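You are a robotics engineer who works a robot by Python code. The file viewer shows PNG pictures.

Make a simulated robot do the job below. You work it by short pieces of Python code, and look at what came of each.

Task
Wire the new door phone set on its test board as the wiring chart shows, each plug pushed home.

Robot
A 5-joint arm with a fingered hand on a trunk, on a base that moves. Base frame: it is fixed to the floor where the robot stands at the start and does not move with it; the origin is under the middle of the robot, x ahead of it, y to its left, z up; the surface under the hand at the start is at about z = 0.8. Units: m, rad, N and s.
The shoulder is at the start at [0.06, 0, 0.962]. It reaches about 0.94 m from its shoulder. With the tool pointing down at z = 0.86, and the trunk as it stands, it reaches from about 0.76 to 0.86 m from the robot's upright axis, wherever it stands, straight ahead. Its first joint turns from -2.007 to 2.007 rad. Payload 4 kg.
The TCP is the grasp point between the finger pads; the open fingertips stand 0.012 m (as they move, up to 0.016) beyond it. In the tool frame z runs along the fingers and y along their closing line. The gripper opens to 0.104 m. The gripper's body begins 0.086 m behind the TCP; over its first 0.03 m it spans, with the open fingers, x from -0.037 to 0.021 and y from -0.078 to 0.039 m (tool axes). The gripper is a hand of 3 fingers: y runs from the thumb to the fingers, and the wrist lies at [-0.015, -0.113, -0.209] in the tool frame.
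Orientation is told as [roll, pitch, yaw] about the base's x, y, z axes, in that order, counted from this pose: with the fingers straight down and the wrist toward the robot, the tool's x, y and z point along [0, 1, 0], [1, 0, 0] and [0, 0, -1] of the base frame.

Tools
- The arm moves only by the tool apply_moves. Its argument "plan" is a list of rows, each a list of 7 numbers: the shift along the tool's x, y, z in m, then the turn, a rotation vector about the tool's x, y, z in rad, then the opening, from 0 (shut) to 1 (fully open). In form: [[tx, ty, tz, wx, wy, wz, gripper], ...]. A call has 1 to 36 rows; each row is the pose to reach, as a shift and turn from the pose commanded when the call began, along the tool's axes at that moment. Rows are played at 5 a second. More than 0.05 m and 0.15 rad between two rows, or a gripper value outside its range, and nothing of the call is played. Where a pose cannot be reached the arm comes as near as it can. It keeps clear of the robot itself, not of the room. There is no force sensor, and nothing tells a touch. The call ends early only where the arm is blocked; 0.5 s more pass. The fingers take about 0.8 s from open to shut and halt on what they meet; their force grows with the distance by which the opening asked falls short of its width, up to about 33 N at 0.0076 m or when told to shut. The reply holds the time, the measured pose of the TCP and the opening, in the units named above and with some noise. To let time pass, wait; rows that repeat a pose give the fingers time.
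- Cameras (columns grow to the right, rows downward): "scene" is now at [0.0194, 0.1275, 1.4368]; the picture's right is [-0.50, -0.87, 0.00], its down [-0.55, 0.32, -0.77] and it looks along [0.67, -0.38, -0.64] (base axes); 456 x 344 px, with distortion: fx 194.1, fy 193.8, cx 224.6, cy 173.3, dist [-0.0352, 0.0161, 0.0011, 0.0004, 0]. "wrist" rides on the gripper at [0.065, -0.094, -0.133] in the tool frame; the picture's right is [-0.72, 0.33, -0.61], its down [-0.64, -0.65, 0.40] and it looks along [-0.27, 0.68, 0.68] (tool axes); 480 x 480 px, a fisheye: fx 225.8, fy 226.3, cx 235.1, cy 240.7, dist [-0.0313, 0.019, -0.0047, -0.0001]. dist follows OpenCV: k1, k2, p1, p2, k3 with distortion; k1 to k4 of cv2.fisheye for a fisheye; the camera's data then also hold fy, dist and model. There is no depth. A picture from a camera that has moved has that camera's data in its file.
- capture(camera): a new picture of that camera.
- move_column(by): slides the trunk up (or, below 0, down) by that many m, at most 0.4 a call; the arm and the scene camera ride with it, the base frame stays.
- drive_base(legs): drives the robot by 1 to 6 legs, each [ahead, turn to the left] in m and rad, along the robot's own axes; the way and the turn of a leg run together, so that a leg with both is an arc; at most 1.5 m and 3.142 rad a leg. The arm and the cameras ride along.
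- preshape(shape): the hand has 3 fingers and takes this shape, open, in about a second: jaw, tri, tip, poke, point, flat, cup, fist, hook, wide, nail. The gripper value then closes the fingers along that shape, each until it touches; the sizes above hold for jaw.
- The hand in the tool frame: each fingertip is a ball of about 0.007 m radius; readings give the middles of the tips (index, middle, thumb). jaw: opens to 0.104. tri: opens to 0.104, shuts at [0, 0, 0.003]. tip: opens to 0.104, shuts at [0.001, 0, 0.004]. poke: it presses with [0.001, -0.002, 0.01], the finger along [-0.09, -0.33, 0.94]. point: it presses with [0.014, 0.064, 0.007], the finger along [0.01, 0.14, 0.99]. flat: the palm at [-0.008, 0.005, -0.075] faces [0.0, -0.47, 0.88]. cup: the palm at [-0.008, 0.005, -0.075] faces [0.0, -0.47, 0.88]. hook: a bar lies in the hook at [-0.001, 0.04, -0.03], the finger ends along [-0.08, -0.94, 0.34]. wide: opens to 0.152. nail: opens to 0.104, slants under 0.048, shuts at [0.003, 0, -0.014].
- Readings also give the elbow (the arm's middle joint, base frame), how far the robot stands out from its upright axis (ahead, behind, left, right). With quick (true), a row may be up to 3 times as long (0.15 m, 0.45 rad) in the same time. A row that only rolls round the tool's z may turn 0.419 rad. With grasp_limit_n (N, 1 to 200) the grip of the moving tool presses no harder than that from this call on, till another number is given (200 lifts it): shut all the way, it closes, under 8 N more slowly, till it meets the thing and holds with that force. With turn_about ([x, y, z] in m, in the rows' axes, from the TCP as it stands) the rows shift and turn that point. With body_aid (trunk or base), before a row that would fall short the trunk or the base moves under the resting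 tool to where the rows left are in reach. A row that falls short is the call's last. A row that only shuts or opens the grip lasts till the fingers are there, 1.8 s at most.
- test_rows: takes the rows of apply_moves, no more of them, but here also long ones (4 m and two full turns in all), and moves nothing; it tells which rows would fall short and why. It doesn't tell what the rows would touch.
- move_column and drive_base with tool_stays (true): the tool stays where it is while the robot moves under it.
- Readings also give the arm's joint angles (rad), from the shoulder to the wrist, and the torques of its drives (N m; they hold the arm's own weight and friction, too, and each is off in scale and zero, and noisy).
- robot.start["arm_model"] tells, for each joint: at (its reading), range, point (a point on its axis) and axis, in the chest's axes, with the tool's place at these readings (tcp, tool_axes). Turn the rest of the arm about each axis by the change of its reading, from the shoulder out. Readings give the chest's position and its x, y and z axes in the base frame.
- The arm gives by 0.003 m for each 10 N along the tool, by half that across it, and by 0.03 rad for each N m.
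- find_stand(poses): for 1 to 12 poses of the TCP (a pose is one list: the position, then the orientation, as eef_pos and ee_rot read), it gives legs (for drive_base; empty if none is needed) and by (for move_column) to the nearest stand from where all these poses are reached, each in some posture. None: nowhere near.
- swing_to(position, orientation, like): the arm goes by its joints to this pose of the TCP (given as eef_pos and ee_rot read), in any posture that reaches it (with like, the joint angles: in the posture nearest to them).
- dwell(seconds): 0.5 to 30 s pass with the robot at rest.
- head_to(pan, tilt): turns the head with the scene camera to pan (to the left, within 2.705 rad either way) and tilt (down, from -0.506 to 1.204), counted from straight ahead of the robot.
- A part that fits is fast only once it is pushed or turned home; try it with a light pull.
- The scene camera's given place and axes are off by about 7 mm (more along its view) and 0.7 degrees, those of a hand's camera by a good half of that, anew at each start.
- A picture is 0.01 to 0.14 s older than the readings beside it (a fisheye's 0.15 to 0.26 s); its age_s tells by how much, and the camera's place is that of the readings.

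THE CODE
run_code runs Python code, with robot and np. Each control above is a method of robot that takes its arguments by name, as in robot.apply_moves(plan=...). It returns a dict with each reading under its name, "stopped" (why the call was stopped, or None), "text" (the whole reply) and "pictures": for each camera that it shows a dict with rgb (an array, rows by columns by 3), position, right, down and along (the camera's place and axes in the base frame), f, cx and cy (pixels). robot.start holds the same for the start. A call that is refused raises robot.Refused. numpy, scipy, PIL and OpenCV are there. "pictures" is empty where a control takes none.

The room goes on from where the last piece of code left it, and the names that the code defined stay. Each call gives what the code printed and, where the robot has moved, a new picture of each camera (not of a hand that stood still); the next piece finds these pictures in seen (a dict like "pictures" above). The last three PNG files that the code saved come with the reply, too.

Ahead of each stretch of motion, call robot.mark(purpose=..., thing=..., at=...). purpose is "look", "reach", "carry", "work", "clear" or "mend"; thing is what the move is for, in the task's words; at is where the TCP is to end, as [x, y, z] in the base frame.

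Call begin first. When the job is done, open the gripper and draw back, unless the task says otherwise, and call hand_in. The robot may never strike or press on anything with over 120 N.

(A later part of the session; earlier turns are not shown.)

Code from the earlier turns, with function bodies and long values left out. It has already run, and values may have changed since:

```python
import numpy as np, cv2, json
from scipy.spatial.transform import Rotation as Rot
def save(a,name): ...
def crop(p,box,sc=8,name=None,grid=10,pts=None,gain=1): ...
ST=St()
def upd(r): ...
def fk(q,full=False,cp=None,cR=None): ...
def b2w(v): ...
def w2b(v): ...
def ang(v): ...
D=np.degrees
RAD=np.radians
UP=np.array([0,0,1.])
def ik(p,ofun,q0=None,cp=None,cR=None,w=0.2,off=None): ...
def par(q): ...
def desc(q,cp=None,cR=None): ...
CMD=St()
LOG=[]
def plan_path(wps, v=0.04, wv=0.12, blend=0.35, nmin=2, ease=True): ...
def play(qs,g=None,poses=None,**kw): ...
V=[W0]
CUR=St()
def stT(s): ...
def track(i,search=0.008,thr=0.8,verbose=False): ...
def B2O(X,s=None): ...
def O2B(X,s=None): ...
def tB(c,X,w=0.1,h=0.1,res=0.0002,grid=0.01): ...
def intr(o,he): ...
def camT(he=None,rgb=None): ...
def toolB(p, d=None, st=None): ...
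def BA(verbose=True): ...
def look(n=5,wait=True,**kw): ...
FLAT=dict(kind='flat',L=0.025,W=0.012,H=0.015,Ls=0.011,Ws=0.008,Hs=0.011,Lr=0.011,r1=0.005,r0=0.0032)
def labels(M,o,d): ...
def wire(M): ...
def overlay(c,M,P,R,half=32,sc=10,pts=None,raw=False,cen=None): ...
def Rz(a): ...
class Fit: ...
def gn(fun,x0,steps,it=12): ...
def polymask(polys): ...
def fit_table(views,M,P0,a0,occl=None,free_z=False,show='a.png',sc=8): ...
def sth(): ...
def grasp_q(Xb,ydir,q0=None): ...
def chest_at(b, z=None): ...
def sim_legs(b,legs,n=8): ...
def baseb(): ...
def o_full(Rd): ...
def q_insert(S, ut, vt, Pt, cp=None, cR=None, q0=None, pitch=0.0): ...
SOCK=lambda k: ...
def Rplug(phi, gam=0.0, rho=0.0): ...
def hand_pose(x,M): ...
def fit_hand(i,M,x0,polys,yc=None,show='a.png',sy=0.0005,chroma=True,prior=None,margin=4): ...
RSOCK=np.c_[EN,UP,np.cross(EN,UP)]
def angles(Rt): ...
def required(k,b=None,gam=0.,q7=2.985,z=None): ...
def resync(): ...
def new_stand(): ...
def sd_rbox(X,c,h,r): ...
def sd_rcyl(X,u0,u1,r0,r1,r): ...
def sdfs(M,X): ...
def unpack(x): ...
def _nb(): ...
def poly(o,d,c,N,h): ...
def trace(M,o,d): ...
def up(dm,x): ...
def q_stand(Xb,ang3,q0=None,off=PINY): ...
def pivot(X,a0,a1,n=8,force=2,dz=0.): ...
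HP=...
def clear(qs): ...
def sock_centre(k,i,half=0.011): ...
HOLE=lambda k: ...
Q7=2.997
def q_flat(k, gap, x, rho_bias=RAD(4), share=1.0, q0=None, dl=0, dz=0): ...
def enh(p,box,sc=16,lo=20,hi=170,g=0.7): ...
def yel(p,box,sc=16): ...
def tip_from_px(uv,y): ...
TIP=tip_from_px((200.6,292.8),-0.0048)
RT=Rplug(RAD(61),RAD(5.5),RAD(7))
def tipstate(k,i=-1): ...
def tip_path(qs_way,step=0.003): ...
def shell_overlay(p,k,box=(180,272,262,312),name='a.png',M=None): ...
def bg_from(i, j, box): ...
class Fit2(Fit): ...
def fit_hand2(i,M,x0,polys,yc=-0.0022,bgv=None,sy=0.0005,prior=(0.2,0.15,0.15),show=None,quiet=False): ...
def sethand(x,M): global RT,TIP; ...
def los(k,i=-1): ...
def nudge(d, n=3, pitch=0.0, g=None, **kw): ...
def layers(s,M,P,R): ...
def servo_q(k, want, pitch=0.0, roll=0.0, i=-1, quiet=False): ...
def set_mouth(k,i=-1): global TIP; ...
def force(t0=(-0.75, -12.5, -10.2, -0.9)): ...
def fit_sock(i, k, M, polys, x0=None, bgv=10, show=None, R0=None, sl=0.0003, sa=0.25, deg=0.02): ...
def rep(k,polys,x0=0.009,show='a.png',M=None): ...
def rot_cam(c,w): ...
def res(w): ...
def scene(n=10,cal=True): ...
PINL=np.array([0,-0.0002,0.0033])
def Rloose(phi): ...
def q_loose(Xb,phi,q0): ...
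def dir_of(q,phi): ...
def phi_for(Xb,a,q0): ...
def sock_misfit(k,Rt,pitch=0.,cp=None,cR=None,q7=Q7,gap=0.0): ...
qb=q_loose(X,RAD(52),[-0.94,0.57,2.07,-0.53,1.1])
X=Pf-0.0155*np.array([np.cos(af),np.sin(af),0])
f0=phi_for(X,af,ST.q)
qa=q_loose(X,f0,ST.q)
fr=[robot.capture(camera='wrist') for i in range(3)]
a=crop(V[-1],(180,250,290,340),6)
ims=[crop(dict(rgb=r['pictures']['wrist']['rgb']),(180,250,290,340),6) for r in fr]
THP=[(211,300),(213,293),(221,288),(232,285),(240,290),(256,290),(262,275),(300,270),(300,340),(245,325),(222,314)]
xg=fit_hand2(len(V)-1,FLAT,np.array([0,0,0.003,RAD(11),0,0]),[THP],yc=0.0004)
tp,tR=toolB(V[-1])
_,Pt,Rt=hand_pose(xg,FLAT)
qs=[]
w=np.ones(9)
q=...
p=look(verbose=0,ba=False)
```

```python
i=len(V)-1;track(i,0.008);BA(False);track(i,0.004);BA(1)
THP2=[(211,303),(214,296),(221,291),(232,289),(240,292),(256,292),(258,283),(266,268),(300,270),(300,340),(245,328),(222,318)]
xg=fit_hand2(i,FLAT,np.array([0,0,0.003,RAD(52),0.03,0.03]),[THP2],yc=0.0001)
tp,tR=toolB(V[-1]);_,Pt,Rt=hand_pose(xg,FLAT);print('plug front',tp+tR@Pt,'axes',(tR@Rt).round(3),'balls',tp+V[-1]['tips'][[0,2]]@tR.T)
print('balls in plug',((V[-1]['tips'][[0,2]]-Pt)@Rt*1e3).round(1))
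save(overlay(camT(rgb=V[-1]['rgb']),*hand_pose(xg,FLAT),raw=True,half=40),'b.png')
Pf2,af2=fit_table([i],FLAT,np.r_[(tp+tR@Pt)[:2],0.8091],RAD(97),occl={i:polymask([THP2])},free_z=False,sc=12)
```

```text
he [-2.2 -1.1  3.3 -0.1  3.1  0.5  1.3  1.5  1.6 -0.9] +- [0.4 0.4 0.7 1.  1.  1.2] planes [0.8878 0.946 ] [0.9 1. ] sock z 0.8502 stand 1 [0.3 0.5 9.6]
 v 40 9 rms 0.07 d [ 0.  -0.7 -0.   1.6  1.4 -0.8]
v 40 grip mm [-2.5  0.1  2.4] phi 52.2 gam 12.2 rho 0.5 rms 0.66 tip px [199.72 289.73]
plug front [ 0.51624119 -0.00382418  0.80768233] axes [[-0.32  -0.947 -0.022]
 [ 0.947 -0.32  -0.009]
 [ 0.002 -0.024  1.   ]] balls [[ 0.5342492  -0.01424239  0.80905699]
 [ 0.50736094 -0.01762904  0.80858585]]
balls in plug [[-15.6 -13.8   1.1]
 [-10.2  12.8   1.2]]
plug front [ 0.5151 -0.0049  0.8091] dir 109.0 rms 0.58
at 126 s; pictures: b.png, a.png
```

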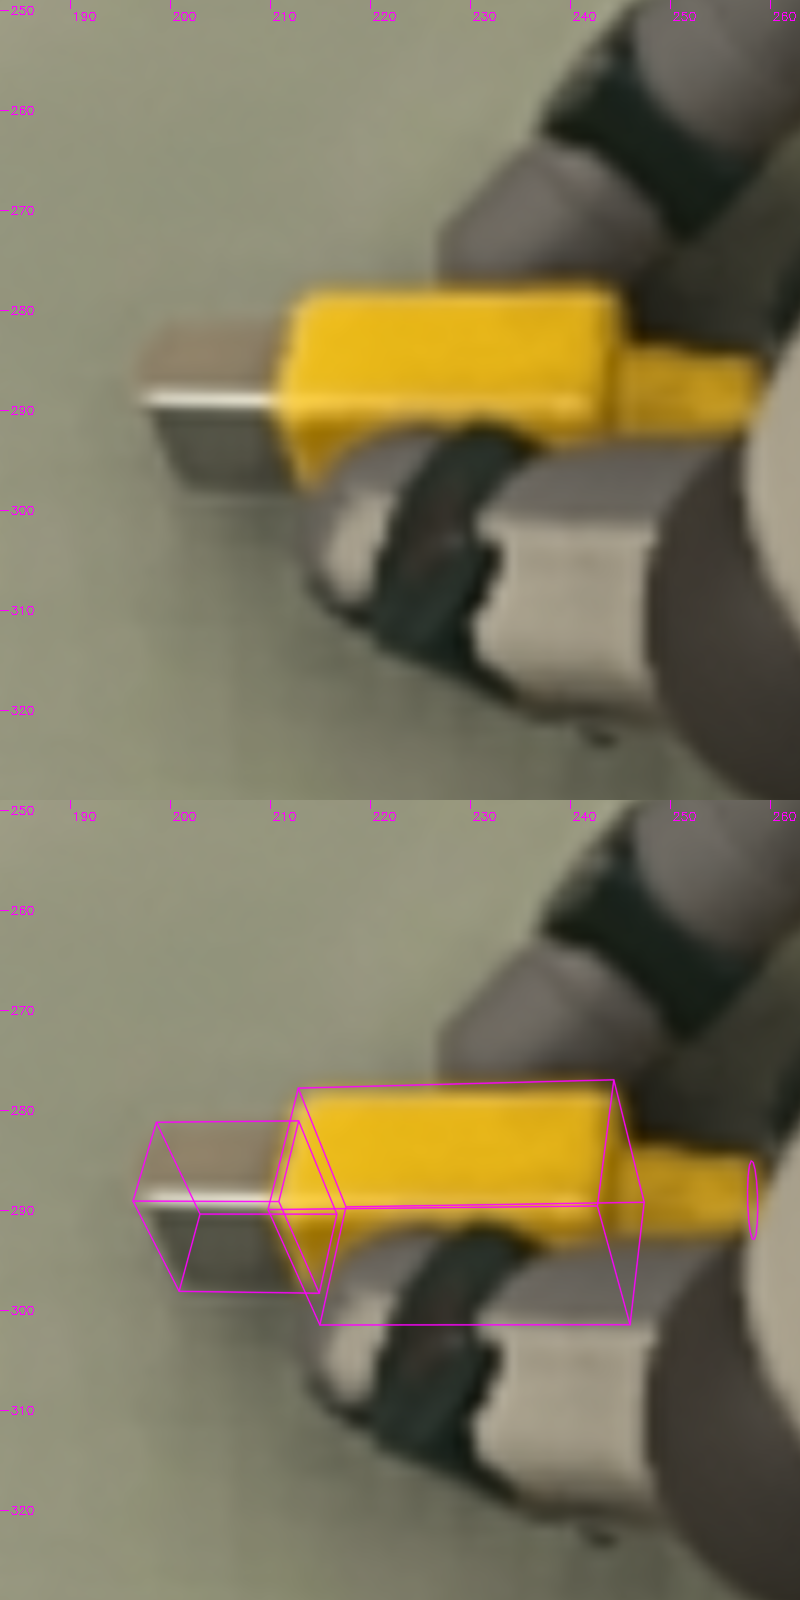

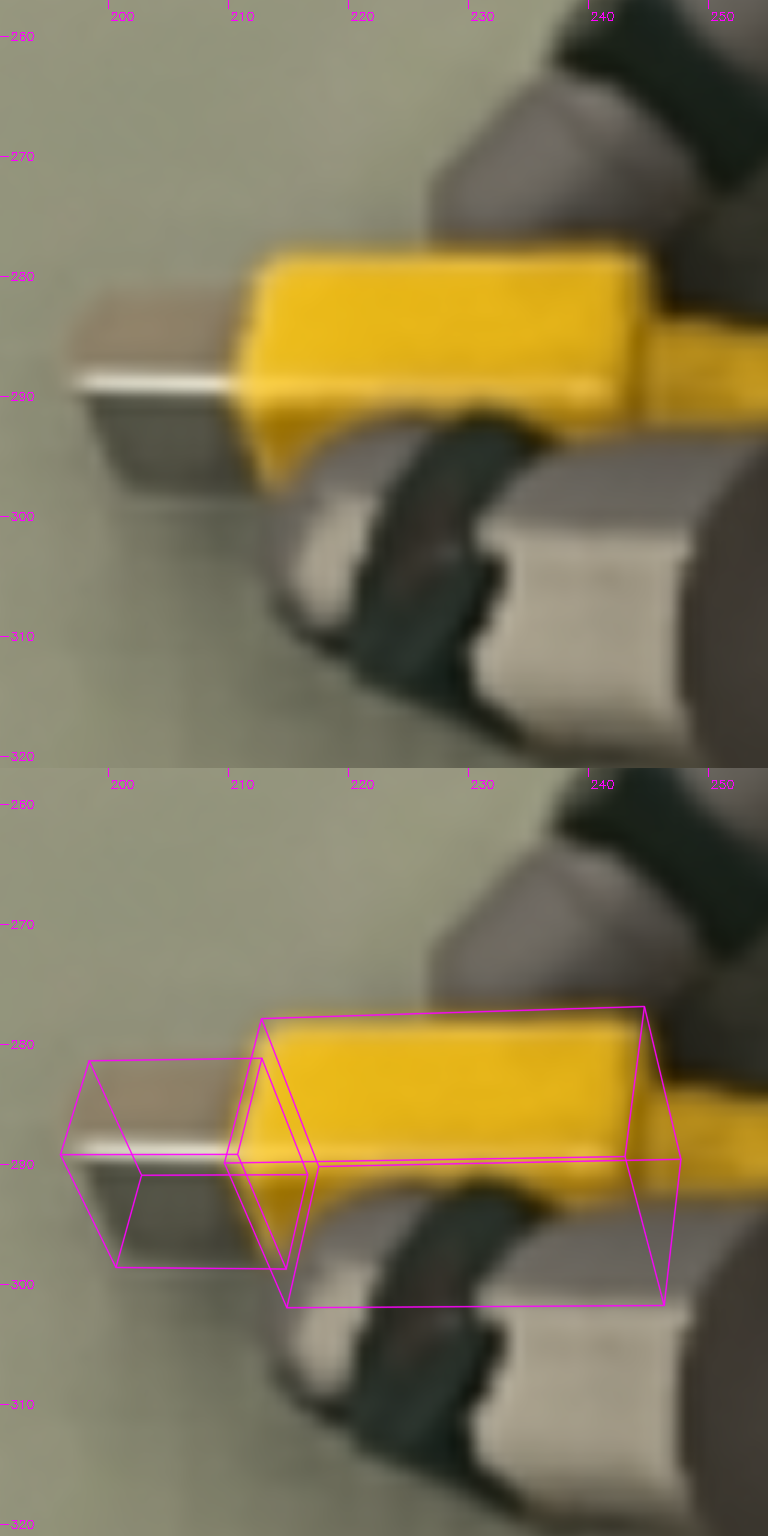

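```python
xe=np.array([-0.0022,-0.002,0.003,RAD(51.5),RAD(3),RAD(2.5)]);sethand(xe,FLAT)
def q_tip(k,d,pitch,q0=None,q7=Q7):
    q,e=ik(B2O(HOLE(k)+np.asarray(d,float)),lambda R,q:[q[4]-q7,(R@RT[:,0])[2]-np.sin(pitch)],[-0.5,1.0,1.0,0.2,q7*0.99] if q0 is None else q0,off=TIP)
    print('misfit',D(Rot.from_matrix(stT(CUR.stand)[0]@fk(q)[1]@RT@RSOCK.T).as_rotvec()).round(1),'e %.4f'%e);return q
qe=q_tip('phone',[-0.018,0,0.003],RAD(6));print(desc(qe))
p0=par(ik(CMD.p,o_full(CMD.R),CMD.q)[0]);pe=par(qe)
w1=p0.copy();w1[2]+=0.045;w1[4]+=0.1;w1[3]+=0.05;w1[:3]+=b2w([0.015,-0.005,0])
w2=np.r_[B2O([0.70,-0.07,0.885]),2.25,2.4]
w3=pe.copy();w3[:3]+=b2w([-0.04,-0.005,0.012])
qs=plan_path([w1,w2,w3,pe],v=0.028,wv=0.12);print(len(qs));clear(qs)
for q in qs[::3]:
    P,R=fk(q);print(desc(q),'u',w2b(R@RT[:,0]).round(2))
```

```text
misfit [-3.4 -6.   1. ] e 0.0000
q [-0.62  0.88  1.35  0.01  3.  ] tcp [ 0.843 -0.09   0.849] tilt 78.5 ytilt -83.3 ydir -62.8 wrist [ 0.664 -0.197  0.965] elbow [ 0.411 -0.366  1.151] cam [ 0.774 -0.214  0.953]
21
over bench mm [15. 38. 45. 50. 50. 50. 49. 48. 48. 49. 47. 45. 43. 41. 36. 31. 26. 21.
 15.  9.  6.] to face mm [316. 306. 291. 277. 264. 251. 240. 230. 220. 211. 201. 190. 178. 164.
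 147. 129. 110.  90.  65.  46.  37.]
q [-0.93  0.55  2.1  -0.58  1.14] tcp [ 0.527 -0.018  0.824] tilt 52.9 ytilt 0.3 ydir 4.9 wrist [ 0.429 -0.203  0.937] elbow [ 0.304 -0.359  1.233] cam [ 0.439 -0.093  0.955] u [-0.14  0.99  0.02]
q [-0.87  0.49  2.05 -0.4   1.42] tcp [ 0.566 -0.03   0.86 ] tilt 59.1 ytilt -12.5 ydir -5.9 wrist [ 0.457 -0.207  0.976] elbow [ 0.301 -0.381  1.246] cam [ 0.493 -0.104  1.001] u [0.08 0.99 0.14]
q [-0.82  0.5   1.98 -0.32  1.73] tcp [ 0.609 -0.043  0.869] tilt 65.6 ytilt -26.4 ydir -16.8 wrist [ 0.486 -0.212  0.984] elbow [ 0.312 -0.385  1.243] cam [ 0.55  -0.124  1.013] u [0.34 0.91 0.24]
q [-0.77  0.53  1.91 -0.23  2.05] tcp [ 0.653 -0.056  0.876] tilt 70.6 ytilt -40.9 ydir -27.4 wrist [ 0.516 -0.213  0.992] elbow [ 0.324 -0.387  1.237] cam [ 0.604 -0.147  1.018] u [0.59 0.76 0.28]
q [-0.73  0.57  1.81 -0.14  2.37] tcp [ 0.699 -0.069  0.88 ] tilt 74.3 ytilt -55.3 ydir -38.3 wrist [ 0.548 -0.212  0.998] elbow [ 0.339 -0.386  1.228] cam [ 0.652 -0.173  1.014] u [0.8  0.54 0.26]
q [-0.68  0.66  1.68 -0.1   2.69] tcp [ 0.751 -0.082  0.873] tilt 78.0 ytilt -69.7 ydir -48.9 wrist [ 0.586 -0.21   0.99 ] elbow [ 0.362 -0.38   1.209] cam [ 0.698 -0.199  0.993] u [0.94 0.29 0.2 ]
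q [-0.64  0.8   1.48 -0.04  2.99] tcp [ 0.814 -0.093  0.858] tilt 78.6 ytilt -83.3 ydir -61.7 wrist [ 0.637 -0.204  0.973] elbow [ 0.395 -0.371  1.174] cam [ 0.748 -0.218  0.962] u [0.99 0.03 0.11]
at 126 s; pictures: none, as the robot has not moved
```

```python
robot.mark(purpose='carry',thing='second yellow plug to the PHONE unit',at=list(fk(qe)[0]))
q0=ik(CMD.p,o_full(CMD.R),CMD.q)[0]
play([q0,q0]+qs,[0]*(len(qs)+2),grasp_limit_n=4)
p=look(verbose=1);print(p['tips'],p['width'],ST.r['joint torques'])
save(enh(p,(165,262,265,322),sc=12,hi=230),'a.png')
```

```text
t 131.4 tcp(b) [ 0.8422 -0.0899  0.8462]  meas-cmd mm [-0.7  0.  -3. ] mrad [-0. -2.  1.] w 0.0137 chest z 0.9633
he [-2.1 -1.1  3.3 -0.3  3.2  0.8  1.3  1.5  1.6 -0.9] +- [0.3 0.4 0.7 1.  1.  1.2] planes [0.8878 0.946 ] [0.9 0.9] sock z 0.8502 stand 1 [0.3 0.5 9.9]
 v 41 6 rms 0.06 d [ 0.2  0.1 -1.   0.7  0.7  0.5]
[[-0.0003  0.0117  0.0031]
 [-0.0077 -0.003  -0.0546]
 [ 0.0004 -0.0123  0.0033]] 0.0137 [-0.7, -14.0, 0.24, -11.01, 0.08, -0.89, 0.03]
at 132 s; pictures: scene, wrist, a.png
```

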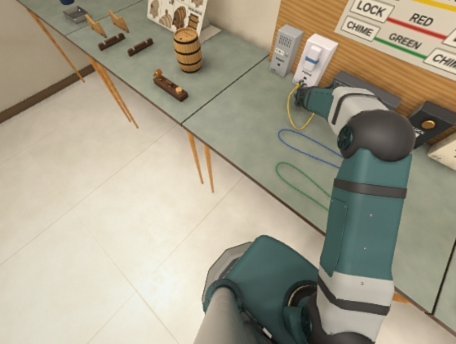

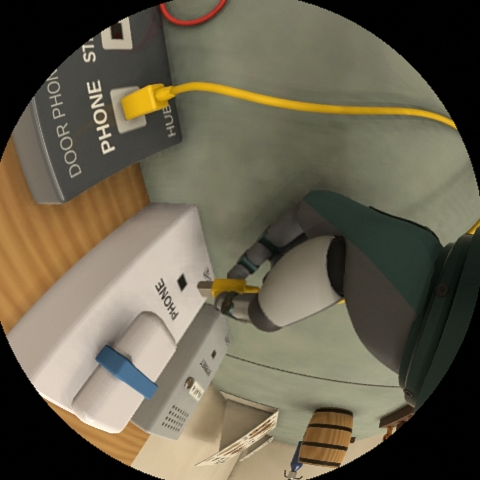

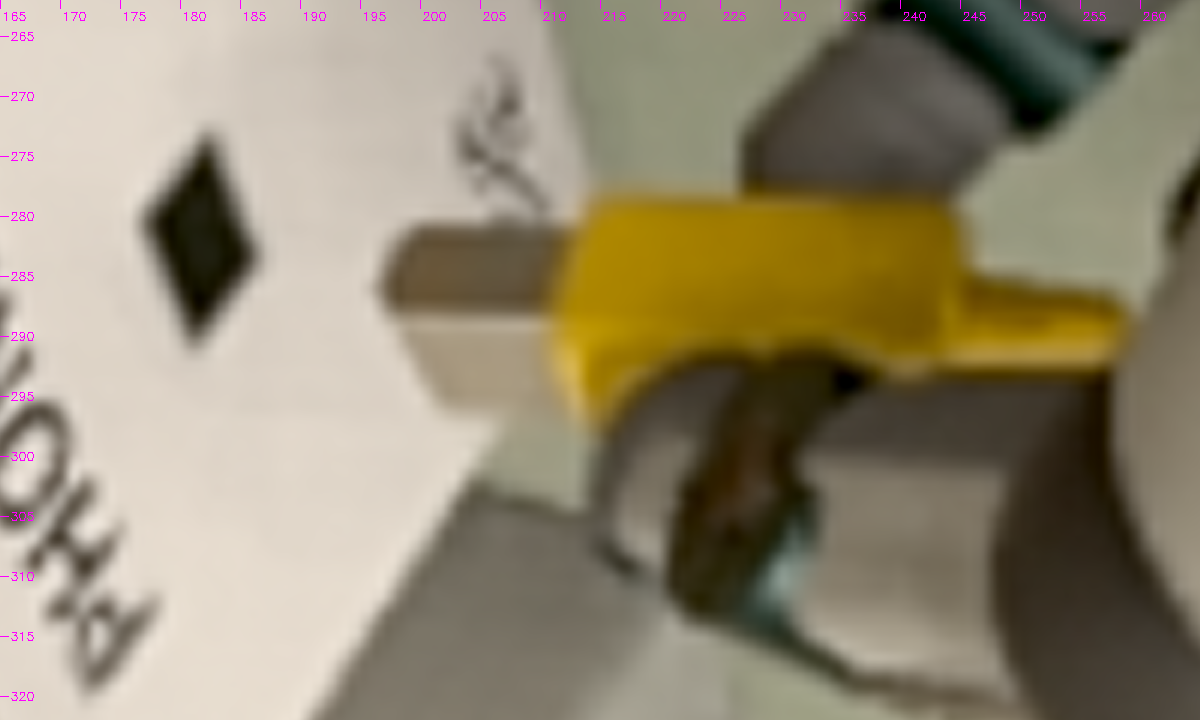

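```python
x41=fit_hand2(41,FLAT,np.array([-0.0025,-0.0003,0.0024,RAD(52),RAD(8),0.01]),[THP2],yc=-0.0003)
sethand(x41,FLAT);tipstate('phone');shell_overlay(V[41],'phone',box=(172,268,254,312))
_,Pt,Rt=hand_pose(x41,FLAT);print('balls in plug',((V[-1]['tips'][[0,2]]-Pt)@Rt*1e3).round(1))
print(sock_centre('phone',41),HOLE('phone'))
```

```text
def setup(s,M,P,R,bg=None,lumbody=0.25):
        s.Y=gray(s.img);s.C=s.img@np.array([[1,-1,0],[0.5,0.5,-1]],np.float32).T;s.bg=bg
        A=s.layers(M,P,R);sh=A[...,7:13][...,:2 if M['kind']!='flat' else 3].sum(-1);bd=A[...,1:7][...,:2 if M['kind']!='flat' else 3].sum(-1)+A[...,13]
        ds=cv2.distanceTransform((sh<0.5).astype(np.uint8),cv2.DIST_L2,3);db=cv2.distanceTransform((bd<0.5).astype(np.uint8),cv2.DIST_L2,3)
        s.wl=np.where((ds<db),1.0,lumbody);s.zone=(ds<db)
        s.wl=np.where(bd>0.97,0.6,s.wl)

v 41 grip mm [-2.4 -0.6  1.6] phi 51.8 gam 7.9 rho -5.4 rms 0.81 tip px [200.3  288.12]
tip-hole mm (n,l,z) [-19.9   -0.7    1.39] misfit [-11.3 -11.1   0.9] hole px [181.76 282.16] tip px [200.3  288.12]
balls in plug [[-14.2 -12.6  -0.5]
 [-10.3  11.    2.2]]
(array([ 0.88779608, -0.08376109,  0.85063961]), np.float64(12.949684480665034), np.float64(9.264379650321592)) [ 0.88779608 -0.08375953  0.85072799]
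at 132 s; pictures: a.png
```

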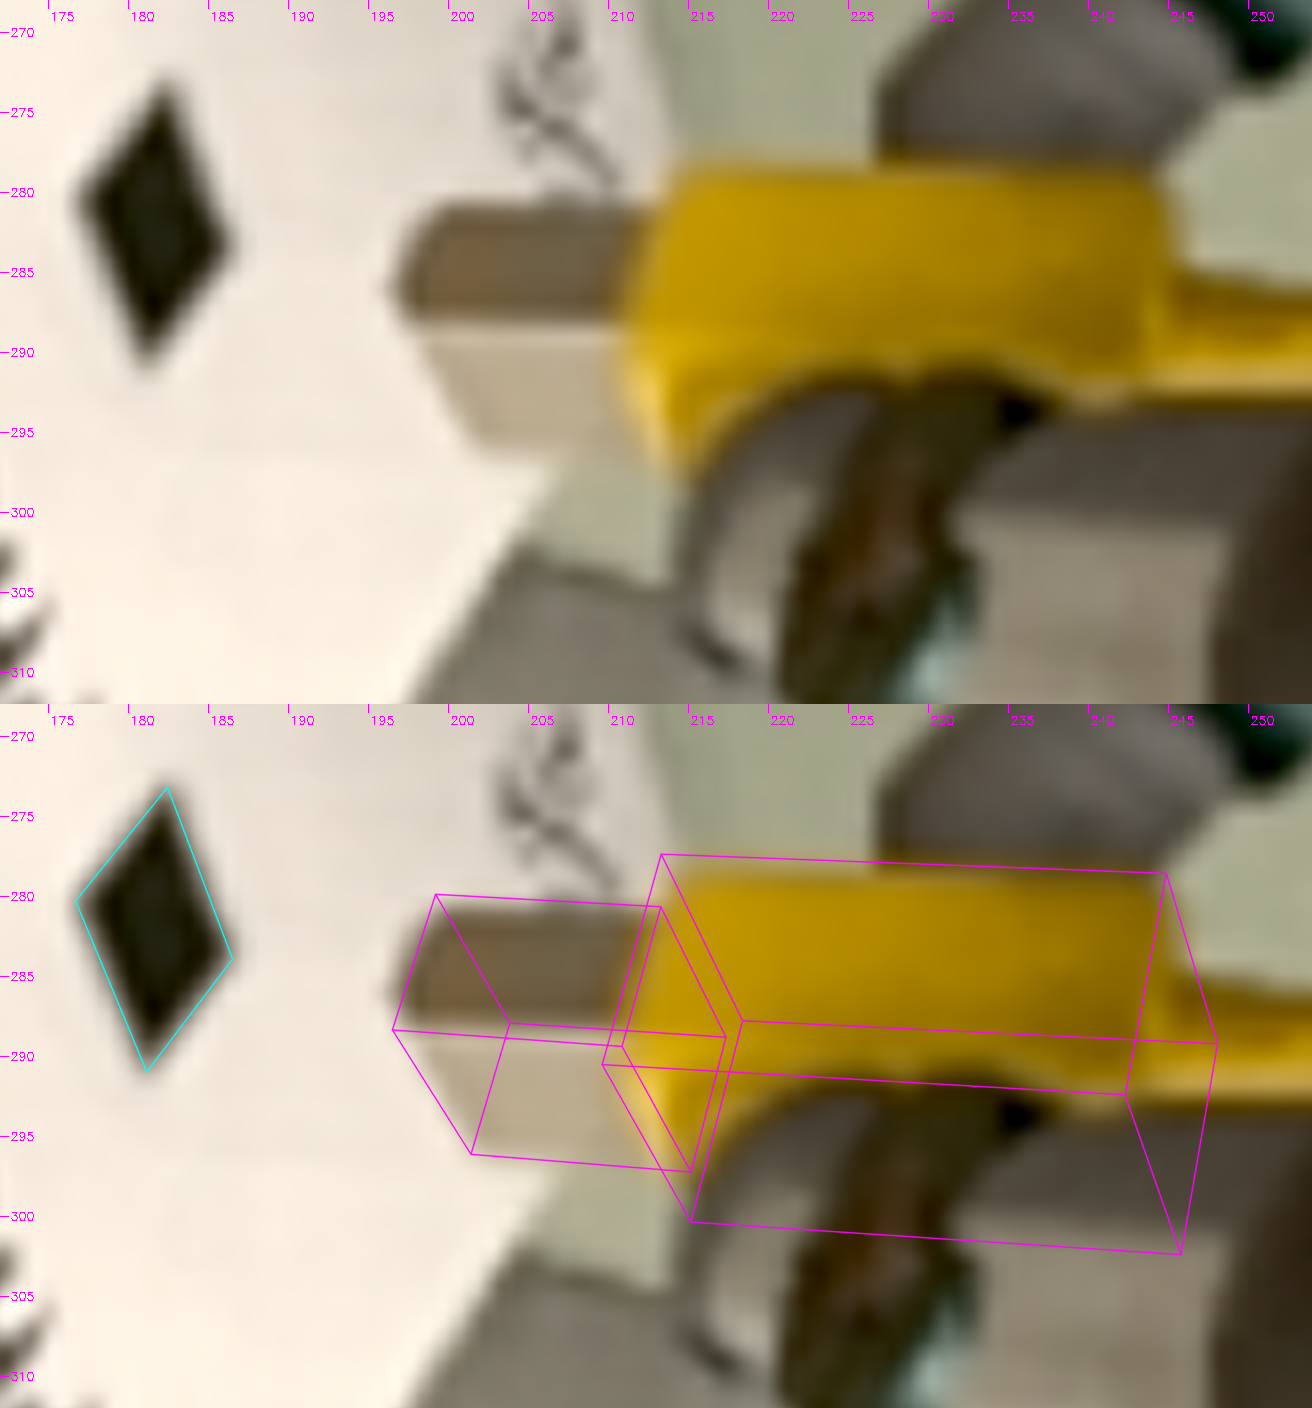

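```python
upd(robot.dwell(seconds=1.5))
p=look(n=8,verbose=0);print(p['tips'],p['width'])
box=(188,268,262,308)
save(np.vstack([enh(V[i],box,sc=12,hi=230) for i in (41,42,22)]),'a.png')
for pr in ((0.2,0.15,0.15),(0.02,0.15,0.15)):
    for g0 in (4,12):
        x42=fit_hand2(42,FLAT,np.array([-0.0025,-0.0003,0.0024,RAD(52),RAD(g0),0.01]),[THP2],yc=-0.0003,prior=pr)
```

```text
[[-0.0003  0.0117  0.0031]
 [-0.0077 -0.003  -0.0546]
 [ 0.0004 -0.0123  0.0033]] 0.0137
v 42 grip mm [-2.6 -0.3  2.2] phi 52.0 gam 7.6 rho -4.1 rms 0.82 tip px [200.37 288.17]
v 42 grip mm [-2.3 -0.6  1.5] phi 51.7 gam 7.9 rho -5.4 rms 0.85 tip px [200.29 288.11]
v 42 grip mm [-2.6 -0.4  2.1] phi 51.8 gam 7.8 rho -4.5 rms 0.84 tip px [200.34 288.16]
v 42 grip mm [-2.3 -0.7  1.4] phi 51.9 gam 7.8 rho -5.6 rms 0.84 tip px [200.33 288.12]
at 134 s; pictures: scene, wrist, a.png
```

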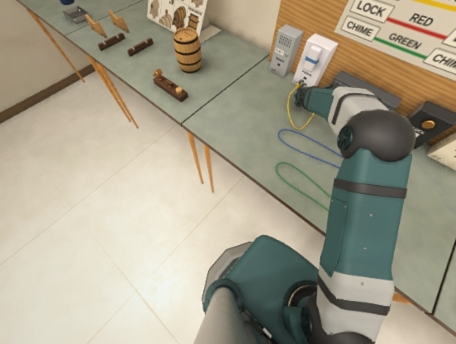

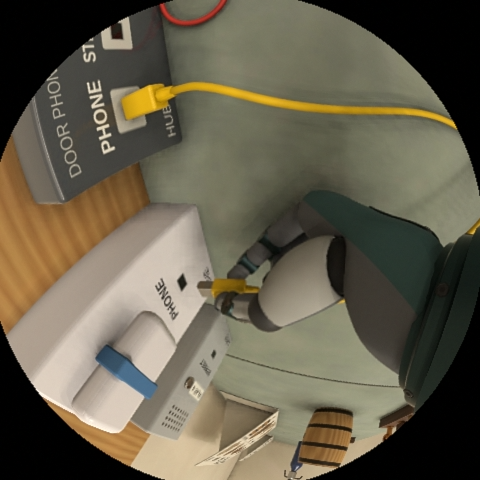

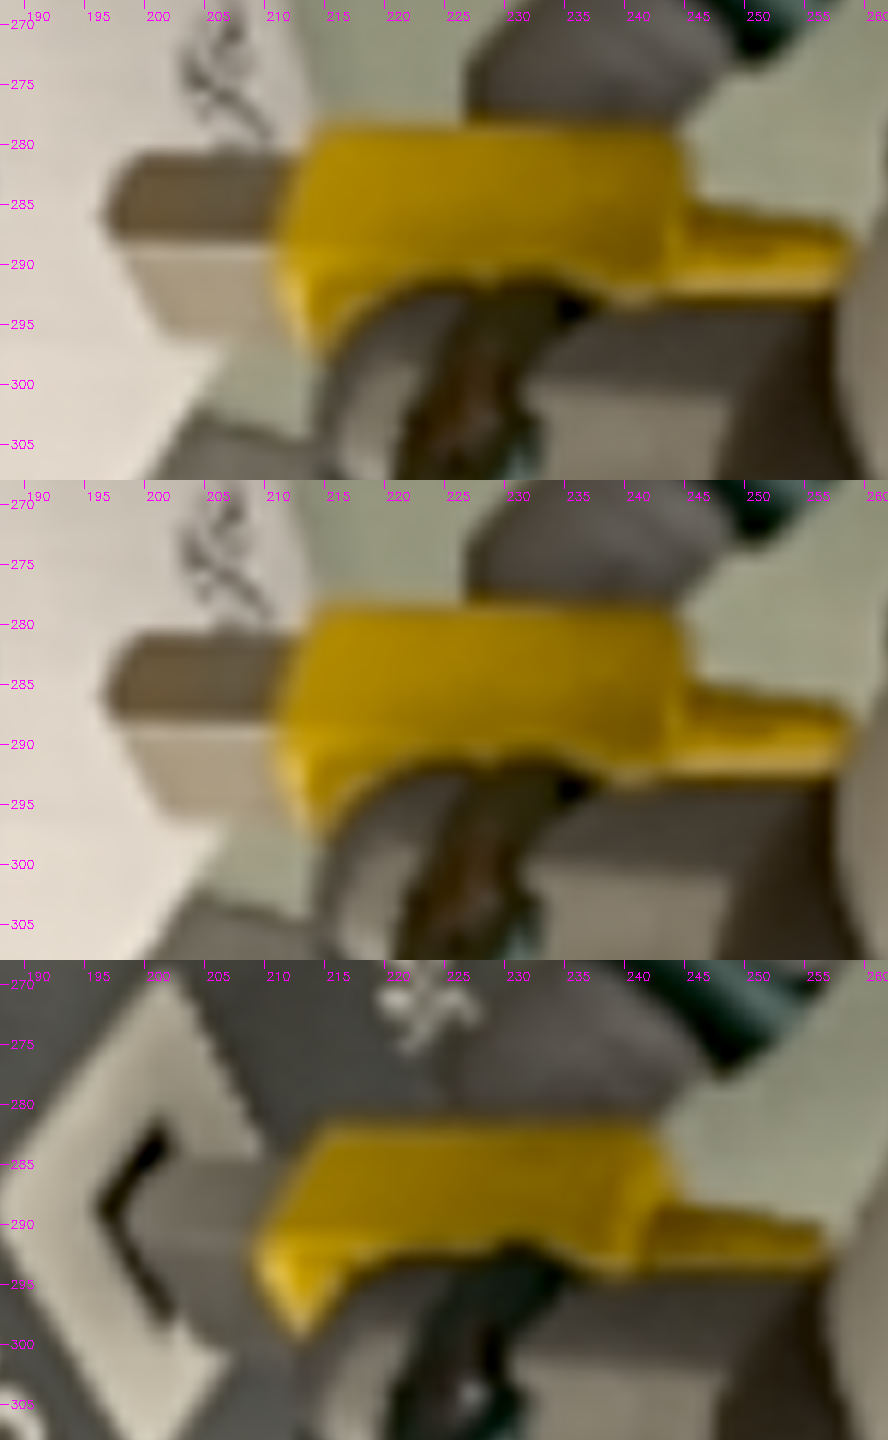

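```python
box=(188,268,262,308)
idx=[9,10,11,12,13,14,15,16,17,18,19,20,21,22,23,24]
ims=[]
for i in idx:
    im=enh(V[i],box,sc=5,hi=230);cv2.putText(im,str(i),(300,190),0,0.8,(255,255,255),2);ims.append(im)
    tp,tR=toolB(V[i]);print(i,((tp-HOLE('hP'))*1e3).round(1),V[i]['q'].round(2),V[i]['tips'][[0,2]].ravel()*1e3,V[i]['width'],(w2b(V[i]['cp']-V[i]['tp'])*1e3).round(1))
save(np.vstack([np.hstack(ims[j:j+4]) for j in range(0,16,4)]),'a.png')
for L in LOG: print('%.1f'%L[0],w2b(L[1]).round(4),L[5].round(2))
```

```text
9 [-122.1   38.2  -36.9] [-0.5   0.66  1.68 -0.02  0.67] [  0.6  10.1   4.4   0.5 -13.    3.4] 0.0069 [ 0.6 -0.8  1.9]
10 [-123.3   35.1  -37.2] [-0.49  0.74  1.92 -0.78  1.14] [  1.    9.5   4.9   0.5 -13.    3.4] 0.0087 [1.5 0.1 0.2]
11 [-114.5   33.9  -38. ] [-0.48  0.77  1.9  -0.8   1.15] [  1.    9.5   4.9   1.  -14.9   2.9] 0.0087 [ 1.8 -1.  -0.4]
12 [-43.6  -5.   -2.4] [-0.46  0.7   1.62  0.    3.  ] [  1.2   7.3   3.6  -0.7 -11.9   1. ] 0.007 [1.3 0.2 0.6]
13 [-32.5  -4.4  -2.1] [-0.45  0.73  1.53  0.11  3.  ] [  1.2   7.3   3.6  -0.7 -11.9   1. ] 0.0069 [ 1.6 -0.5 -0.2]
14 [-30.4  -3.9  -1.7] [-0.45  0.74  1.52  0.13  2.99] [  1.2   7.3   3.6  -0.7 -11.9   1. ] 0.0073 [ 1.   0.5 -1.5]
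15 [-29.8  -2.8  -1.2] [-0.45  0.74  1.51  0.14  2.99] [  1.2   7.3   3.6  -0.7 -11.9   1. ] 0.0067 [ 3.9 -1.7 -0.9]
16 [-33.   -3.8  -5.3] [-0.45  0.74  1.63 -0.16  3.  ] [  0.8   8.6   4.    1.9 -12.9   2.8] 0.0064 [ 1.5  0.2 -1. ]
17 [-29.2  -2.7  -3.9] [-0.45  0.75  1.61 -0.15  3.  ] [  0.8   8.6   4.    0.3 -13.2   3. ] 0.0054 [ 3.2 -0.3 -1. ]
18 [-27.2  -3.6  -3. ] [-0.45  0.75  1.57 -0.04  3.  ] [  0.8   8.6   4.    0.3 -13.2   3. ] 0.0054 [ 4.   0.5 -0.4]
19 [-24.8  -6.2  -2.6] [-0.44  0.75  1.55  0.01  3.  ] [  0.8   8.6   4.   -1.4 -10.8   1.7] 0.0062 [ 7.2 -0.1 -0.9]
20 [-47.7  -4.    4.7] [-0.46  0.68  1.64 -0.01  3.  ] [  0.8  10.6   3.5   1.8 -12.7   2.9] 0.0078 [ 0.   0.3 -0.4]
21 [-31.2  -7.6  -0.2] [-0.44  0.73  1.61 -0.07  2.9 ] [  0.7   9.5   3.6   0.6 -13.5   3.3] 0.0054 [-0.7 -0.7  1.3]
22 [-31.7  -6.5  -2.3] [-0.45  0.74  1.64 -0.2   3.  ] [  0.7   9.5   3.6   1.4 -13.8   2.4] 0.0087 [-1.2  0.7  0.7]
23 [-28.7  -5.5  -4.5] [-0.45  0.75  1.63 -0.19  3.  ] [  0.7   9.5   3.6   0.1 -14.4   2.9] 0.0072 [ 0.5 -0.2  1.6]
24 [-27.1  -7.6  -4.6] [-0.44  0.75  1.63 -0.19  2.99] [  0.7   9.5   3.6   0.1 -14.4   2.9] 0.0072 [ 0.5  0.1 -0.4]
8.5 [ 0.549 -0.025  0.897] [-0.38  0.08  2.23  0.1   0.58]
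9.5 [ 0.549 -0.025  0.855] [-0.38  0.18  2.27 -0.03  0.58]
11.5 [ 0.5475 -0.0313  0.8161] [-0.37  0.25  2.32 -0.21  0.67]
14.4 [ 0.5434 -0.0289  0.8145] [-0.37  0.26  2.35 -0.23  0.7 ]
17.6 [ 0.595 -0.21   0.87 ] [-0.08  0.74  1.16  1.24  0.15]
51.6 [ 0.7667 -0.1889  0.8153] [-0.5   0.66  1.68 -0.02  0.67]
54.2 [ 0.7653 -0.1906  0.8133] [-0.49  0.74  1.92 -0.78  1.14]
55.8 [ 0.7735 -0.1934  0.8119] [-0.48  0.77  1.9  -0.8   1.15]
60.6 [ 0.8446 -0.2317  0.8478] [-0.46  0.7   1.62  0.    3.  ]
62.2 [ 0.8552 -0.2318  0.8486] [-0.45  0.73  1.53  0.11  3.  ]
64.1 [ 0.8585 -0.2303  0.8484] [-0.45  0.74  1.52  0.13  2.99]
65.5 [ 0.8615 -0.2307  0.8493] [-0.45  0.74  1.51  0.14  2.99]
67.7 [ 0.8546 -0.2305  0.8449] [-0.45  0.74  1.63 -0.16  3.  ]
70.3 [ 0.8596 -0.2291  0.8458] [-0.45  0.75  1.61 -0.15  3.  ]
72.1 [ 0.8634 -0.2303  0.8476] [-0.45  0.75  1.57 -0.04  3.  ]
74.1 [ 0.8693 -0.2327  0.8484] [-0.44  0.75  1.55  0.    3.  ]
76.1 [ 0.8394 -0.2301  0.8554] [-0.46  0.68  1.64 -0.01  3.  ]
78.1 [ 0.8555 -0.2344  0.851 ] [-0.44  0.73  1.61 -0.07  2.9 ]
79.5 [ 0.8554 -0.2332  0.8483] [-0.45  0.74  1.64 -0.2   3.  ]
81.8 [ 0.8586 -0.233   0.846 ] [-0.45  0.75  1.63 -0.19  3.  ]
83.8 [ 0.8605 -0.2343  0.8457] [-0.44  0.75  1.63 -0.19  2.99]
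85.6 [ 0.8635 -0.234   0.8454] [-0.44  0.76  1.62 -0.18  2.99]
87.6 [ 0.8669 -0.2332  0.8476] [-0.44  0.75  1.58 -0.09  3.  ]
89.2 [ 0.8666 -0.2302  0.848 ] [-0.44  0.76  1.57 -0.08  3.  ]
91.2 [ 0.8725 -0.2312  0.849 ] [-0.44  0.76  1.55 -0.04  3.  ]
93.2 [ 0.8775 -0.2301  0.8498] [-0.44  0.77  1.53 -0.03  3.  ]
94.9 [ 0.8787 -0.234   0.8498] [-0.44  0.77  1.53 -0.03  3.  ]
96.9 [ 0.8846 -0.2374  0.8505] [-0.44  0.77  1.52 -0.02  3.  ]
100.2 [ 0.8645 -0.2314  0.8497] [-0.44  0.75  1.57 -0.05  3.  ]
102.6 [ 0.8646 -0.228   0.8489] [-0.45  0.76  1.56 -0.05  3.  ]
104.1 [ 0.8718 -0.2313  0.8494] [-0.45  0.76  1.55 -0.04  3.  ]
106.0 [ 0.8739 -0.2322  0.853 ] [-0.45  0.76  1.53 -0.    3.  ]
107.3 [ 0.8768 -0.2335  0.856 ] [-0.44  0.76  1.53  0.01  3.  ]
108.7 [ 0.8778 -0.2306  0.856 ] [-0.44  0.76  1.52  0.02  3.  ]
110.8 [ 0.8667 -0.2279  0.8512] [-0.45  0.76  1.53  0.    3.  ]
112.8 [ 0.8689 -0.2284  0.8512] [-0.45  0.76  1.53  0.    3.  ]
118.7 [ 0.5201 -0.0124  0.8486] [-0.97  0.5   1.73  0.26  0.16]
121.7 [ 0.5231 -0.0147  0.8135] [-0.96  0.53  1.83  0.06  0.3 ]
125.9 [ 0.5231 -0.0168  0.8108] [-0.94  0.58  2.11 -0.63  1.11]
131.4 [ 0.8429 -0.0899  0.8492] [-0.62  0.88  1.35  0.    3.  ]
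at 134 s; pictures: a.png
```

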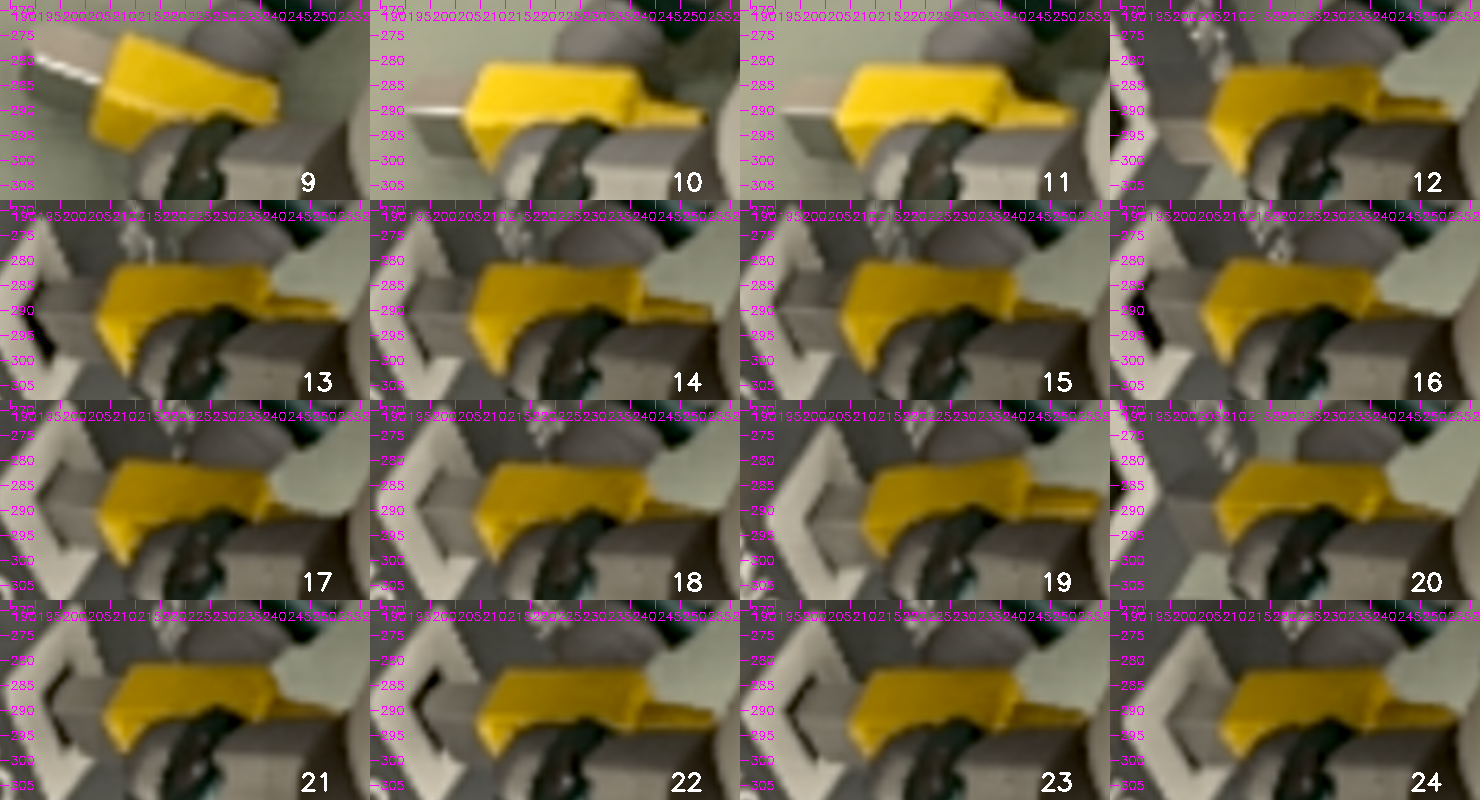

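```python
Rs0=stT(CUR.stand)[0]
def stand_dir(X,a3,q0=None):
    q=q_stand(X,np.asarray(a3),q0 if q0 is not None else [-0.7,0.7,1.9,-0.6,1.1]);return q,D(ang(fk(q)[1]@Rplug(*a3)[:,0]))
X=np.array([0.76,-0.06,0.810])
q,a0=stand_dir(X,RAD(np.array([52,11,0.])));print('now',a0,desc(q))
for ph in (50,52,54):
  for rho in (0,5,8,10,12,15):
    q,a=stand_dir(X,RAD(np.array([ph,0,rho*1.])));g=a0-a
    Rt=Rplug(RAD(ph),RAD(g),RAD(rho));print(ph,rho,'gam %.1f'%g,q.round(2),'socket',sock_misfit('phone',Rt)[0])
```

```text
now 89.68017120379713 q [-0.64  0.82  1.58 -0.32  1.13] tcp [ 0.762 -0.065  0.812] tilt 52.0 ytilt 0.0 ydir -11.3 wrist [ 0.617 -0.213  0.929] elbow [ 0.398 -0.366  1.166] cam [ 0.657 -0.11   0.945]
50 0 gam 10.2 [-0.64  0.82  1.56 -0.27  1.1 ] socket [-14.7  -0.1   0.9]
50 5 gam 8.2 [-0.64  0.83  1.59 -0.37  1.03] socket [-8.5 -0.   0.5]
50 8 gam 7.2 [-0.64  0.83  1.6  -0.43  0.99] socket [-4.8 -0.   0.2]
50 10 gam 6.5 [-0.64  0.84  1.61 -0.46  0.97] socket [-2.4 -0.   0.1]
50 12 gam 6.0 [-0.64  0.84  1.62 -0.5   0.94] socket [-0.1  0.  -0. ]
50 15 gam 5.2 [-0.65  0.85  1.63 -0.56  0.91] socket [ 3.5 -0.  -0.2]
52 0 gam 11.0 [-0.64  0.82  1.58 -0.32  1.13] socket [-14.5  -0.4   3. ]
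52 5 gam 9.1 [-0.64  0.83  1.6  -0.41  1.06] socket [-8.5 -0.2  2.5]
52 8 gam 8.1 [-0.64  0.84  1.61 -0.47  1.02] socket [-4.9 -0.1  2.3]
52 10 gam 7.5 [-0.64  0.84  1.62 -0.5   1.  ] socket [-2.5 -0.   2.2]
52 12 gam 7.0 [-0.64  0.85  1.63 -0.54  0.97] socket [-0.2 -0.   2.1]
52 15 gam 6.2 [-0.64  0.86  1.64 -0.6   0.93] socket [3.3 0.1 1.9]
54 0 gam 11.8 [-0.64  0.83  1.59 -0.36  1.16] socket [-14.3  -0.6   5. ]
54 5 gam 10.0 [-0.64  0.84  1.61 -0.45  1.09] socket [-8.3 -0.3  4.6]
54 8 gam 9.0 [-0.64  0.85  1.62 -0.51  1.05] socket [-4.8 -0.2  4.4]
54 10 gam 8.5 [-0.64  0.85  1.63 -0.54  1.02] socket [-2.5 -0.1  4.3]
54 12 gam 7.9 [-0.64  0.86  1.63 -0.58  1.  ] socket [-0.2 -0.   4.2]
54 15 gam 7.2 [-0.64  0.87  1.64 -0.64  0.96] socket [3.2 0.1 4. ]
at 134 s; pictures: none, as the robot has not moved
```

```python
a_now=RAD(np.array([52,11,0.]))
X=np.array([0.765,-0.02,0.8088])
def q_st(X,a3,q0=None): return q_stand(X,np.asarray(a3),q0 if q0 is not None else [-0.7,0.7,1.9,-0.6,1.1],off=PINL)
qa=q_st(X+UP*0.003,a_now);print(desc(qa))
p0=par(ik(CMD.p,o_full(CMD.R),CMD.q)[0]);pa=par(qa)
w1=p0.copy();w1[:3]+=b2w([-0.035,0.005,0.022]);w1[4]-=0.25
w2=pa.copy();w2[2]+=0.04;w2[4]+=0.25
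qs=plan_path([w1,w2,pa],v=0.025,wv=0.13);print(len(qs));clear(qs)
qb=q_st(X+UP*0.0008,RAD(np.array([51,0,10.])));print(desc(qb));clear([qb])
P,R=fk(qb);print(O2B(P+V[40]['tips'][[0,2]]@R.T))
Hh=O2B(P+HP@R.T);j=np.argsort(Hh[:,2])[:6];print(HP[j],Hh[j,2])
save(tB(scene(),np.array([0.72,-0.12,0.805]),0.5,0.36,0.0005,0.05),'a.png')
```

```text
q [-0.68  0.89  1.44 -0.25  1.13] tcp [ 0.766 -0.024  0.814] tilt 52.0 ytilt 0.0 ydir -9.0 wrist [ 0.627 -0.178  0.931] elbow [ 0.402 -0.349  1.148] cam [ 0.663 -0.073  0.947]
17
over bench mm [11. 21. 24. 24. 25. 26. 28. 30. 34. 36. 37. 39. 40. 39. 26. 12.  5.] to face mm [45. 61. 69. 75. 79. 83. 85. 85. 86. 86. 86. 86. 87. 89. 90. 89. 88.]
q [-0.68  0.91  1.48 -0.42  0.98] tcp [ 0.766 -0.024  0.812] tilt 51.0 ytilt 10.0 ydir -5.1 wrist [ 0.619 -0.184  0.91 ] elbow [ 0.404 -0.347  1.143] cam [ 0.645 -0.076  0.928]
over bench mm [4.] to face mm [89.]
[[ 0.7787234  -0.02103222  0.81159818]
 [ 0.75202348 -0.01926405  0.80727873]]
[[ 0.    -0.022  0.003]
 [ 0.     0.01   0.011]
 [ 0.     0.017  0.004]
 [-0.019  0.03  -0.03 ]
 [-0.037 -0.045 -0.086]
 [-0.011  0.041 -0.04 ]] [0.8060004  0.80659906 0.81215292 0.82094072 0.82884754 0.83517116]
at 134 s; pictures: a.png
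```

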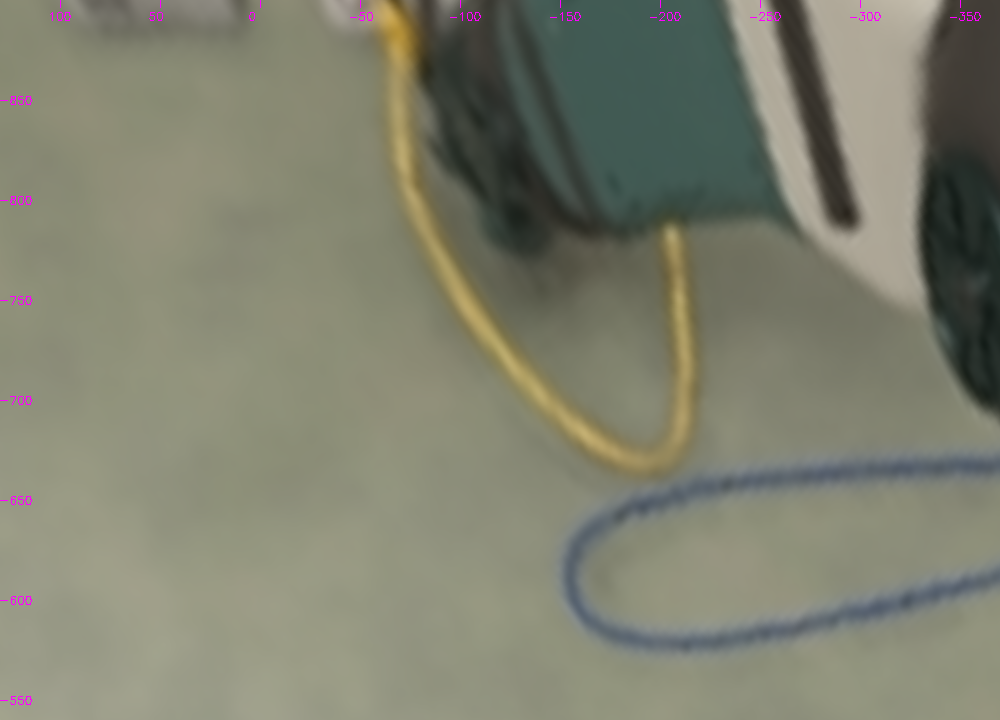

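```python
robot.mark(purpose='mend',thing='second yellow plug: reset its tilt in the pinch',at=list(fk(qa)[0]))
play(qs)
p=look(verbose=1);print(ST.r['joint torques'])
i=len(V)-1
xg=fit_hand2(i,FLAT,np.array([-0.0025,-0.0003,0.0024,RAD(52),RAD(10),0.0]),[THP2],yc=-0.0003,bgv=None)
def plug_report(xg,i=-1,M=FLAT):
    tp,tR=toolB(V[i]);_,Pt,Rt=hand_pose(xg,M);A=tR@Rt
    print('plug front',(tp+tR@Pt).round(4),'dir %.1f pitch %.1f roll %.1f'%(D(np.arctan2(A[1,0],A[0,0])),D(np.arcsin(A[2,0])),D(np.arcsin(A[2,1]))),'pinch',(tp+tR@PINL).round(4),'pinch in plug',((PINL-Pt)@Rt*1e3).round(1))
plug_report(xg)
save(overlay(camT(rgb=V[-1]['rgb']),*hand_pose(xg,FLAT),raw=True,half=40),'b.png')
```

```text
t 137.7 tcp(b) [ 0.7666 -0.0252  0.8131]  meas-cmd mm [ 0.3 -1.4 -0.7] mrad [ 3. -2. -1.] w 0.0137 chest z 0.9633
he [-2.2 -1.1  3.3 -0.2  3.1  1.1  0.9  1.5  1.8 -0.6] +- [0.3 0.3 0.7 1.  0.9 1.1] planes [0.8878 0.946 ] [0.8 0.9] sock z 0.8503 stand 1 [ 0.3  0.6 10.3]
 v 43 9 rms 0.07 d [-0.5 -0.3  0.3  0.3  0.1 -0.4]
[-1.33, -13.9, 0.18, -10.66, 0.09, -1.04, 0.12]
v 43 grip mm [-2.5 -0.5  2.1] phi 51.3 gam 7.7 rho 0.4 rms 0.56 tip px [200.21 288.  ]
plug front [ 0.7638 -0.0079  0.8106] dir 89.0 pitch 1.0 roll 0.2 pinch [ 0.7642 -0.0205  0.8116] pinch in plug [-12.6  -0.6   1.2]
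at 138 s; pictures: scene, wrist, b.png
```

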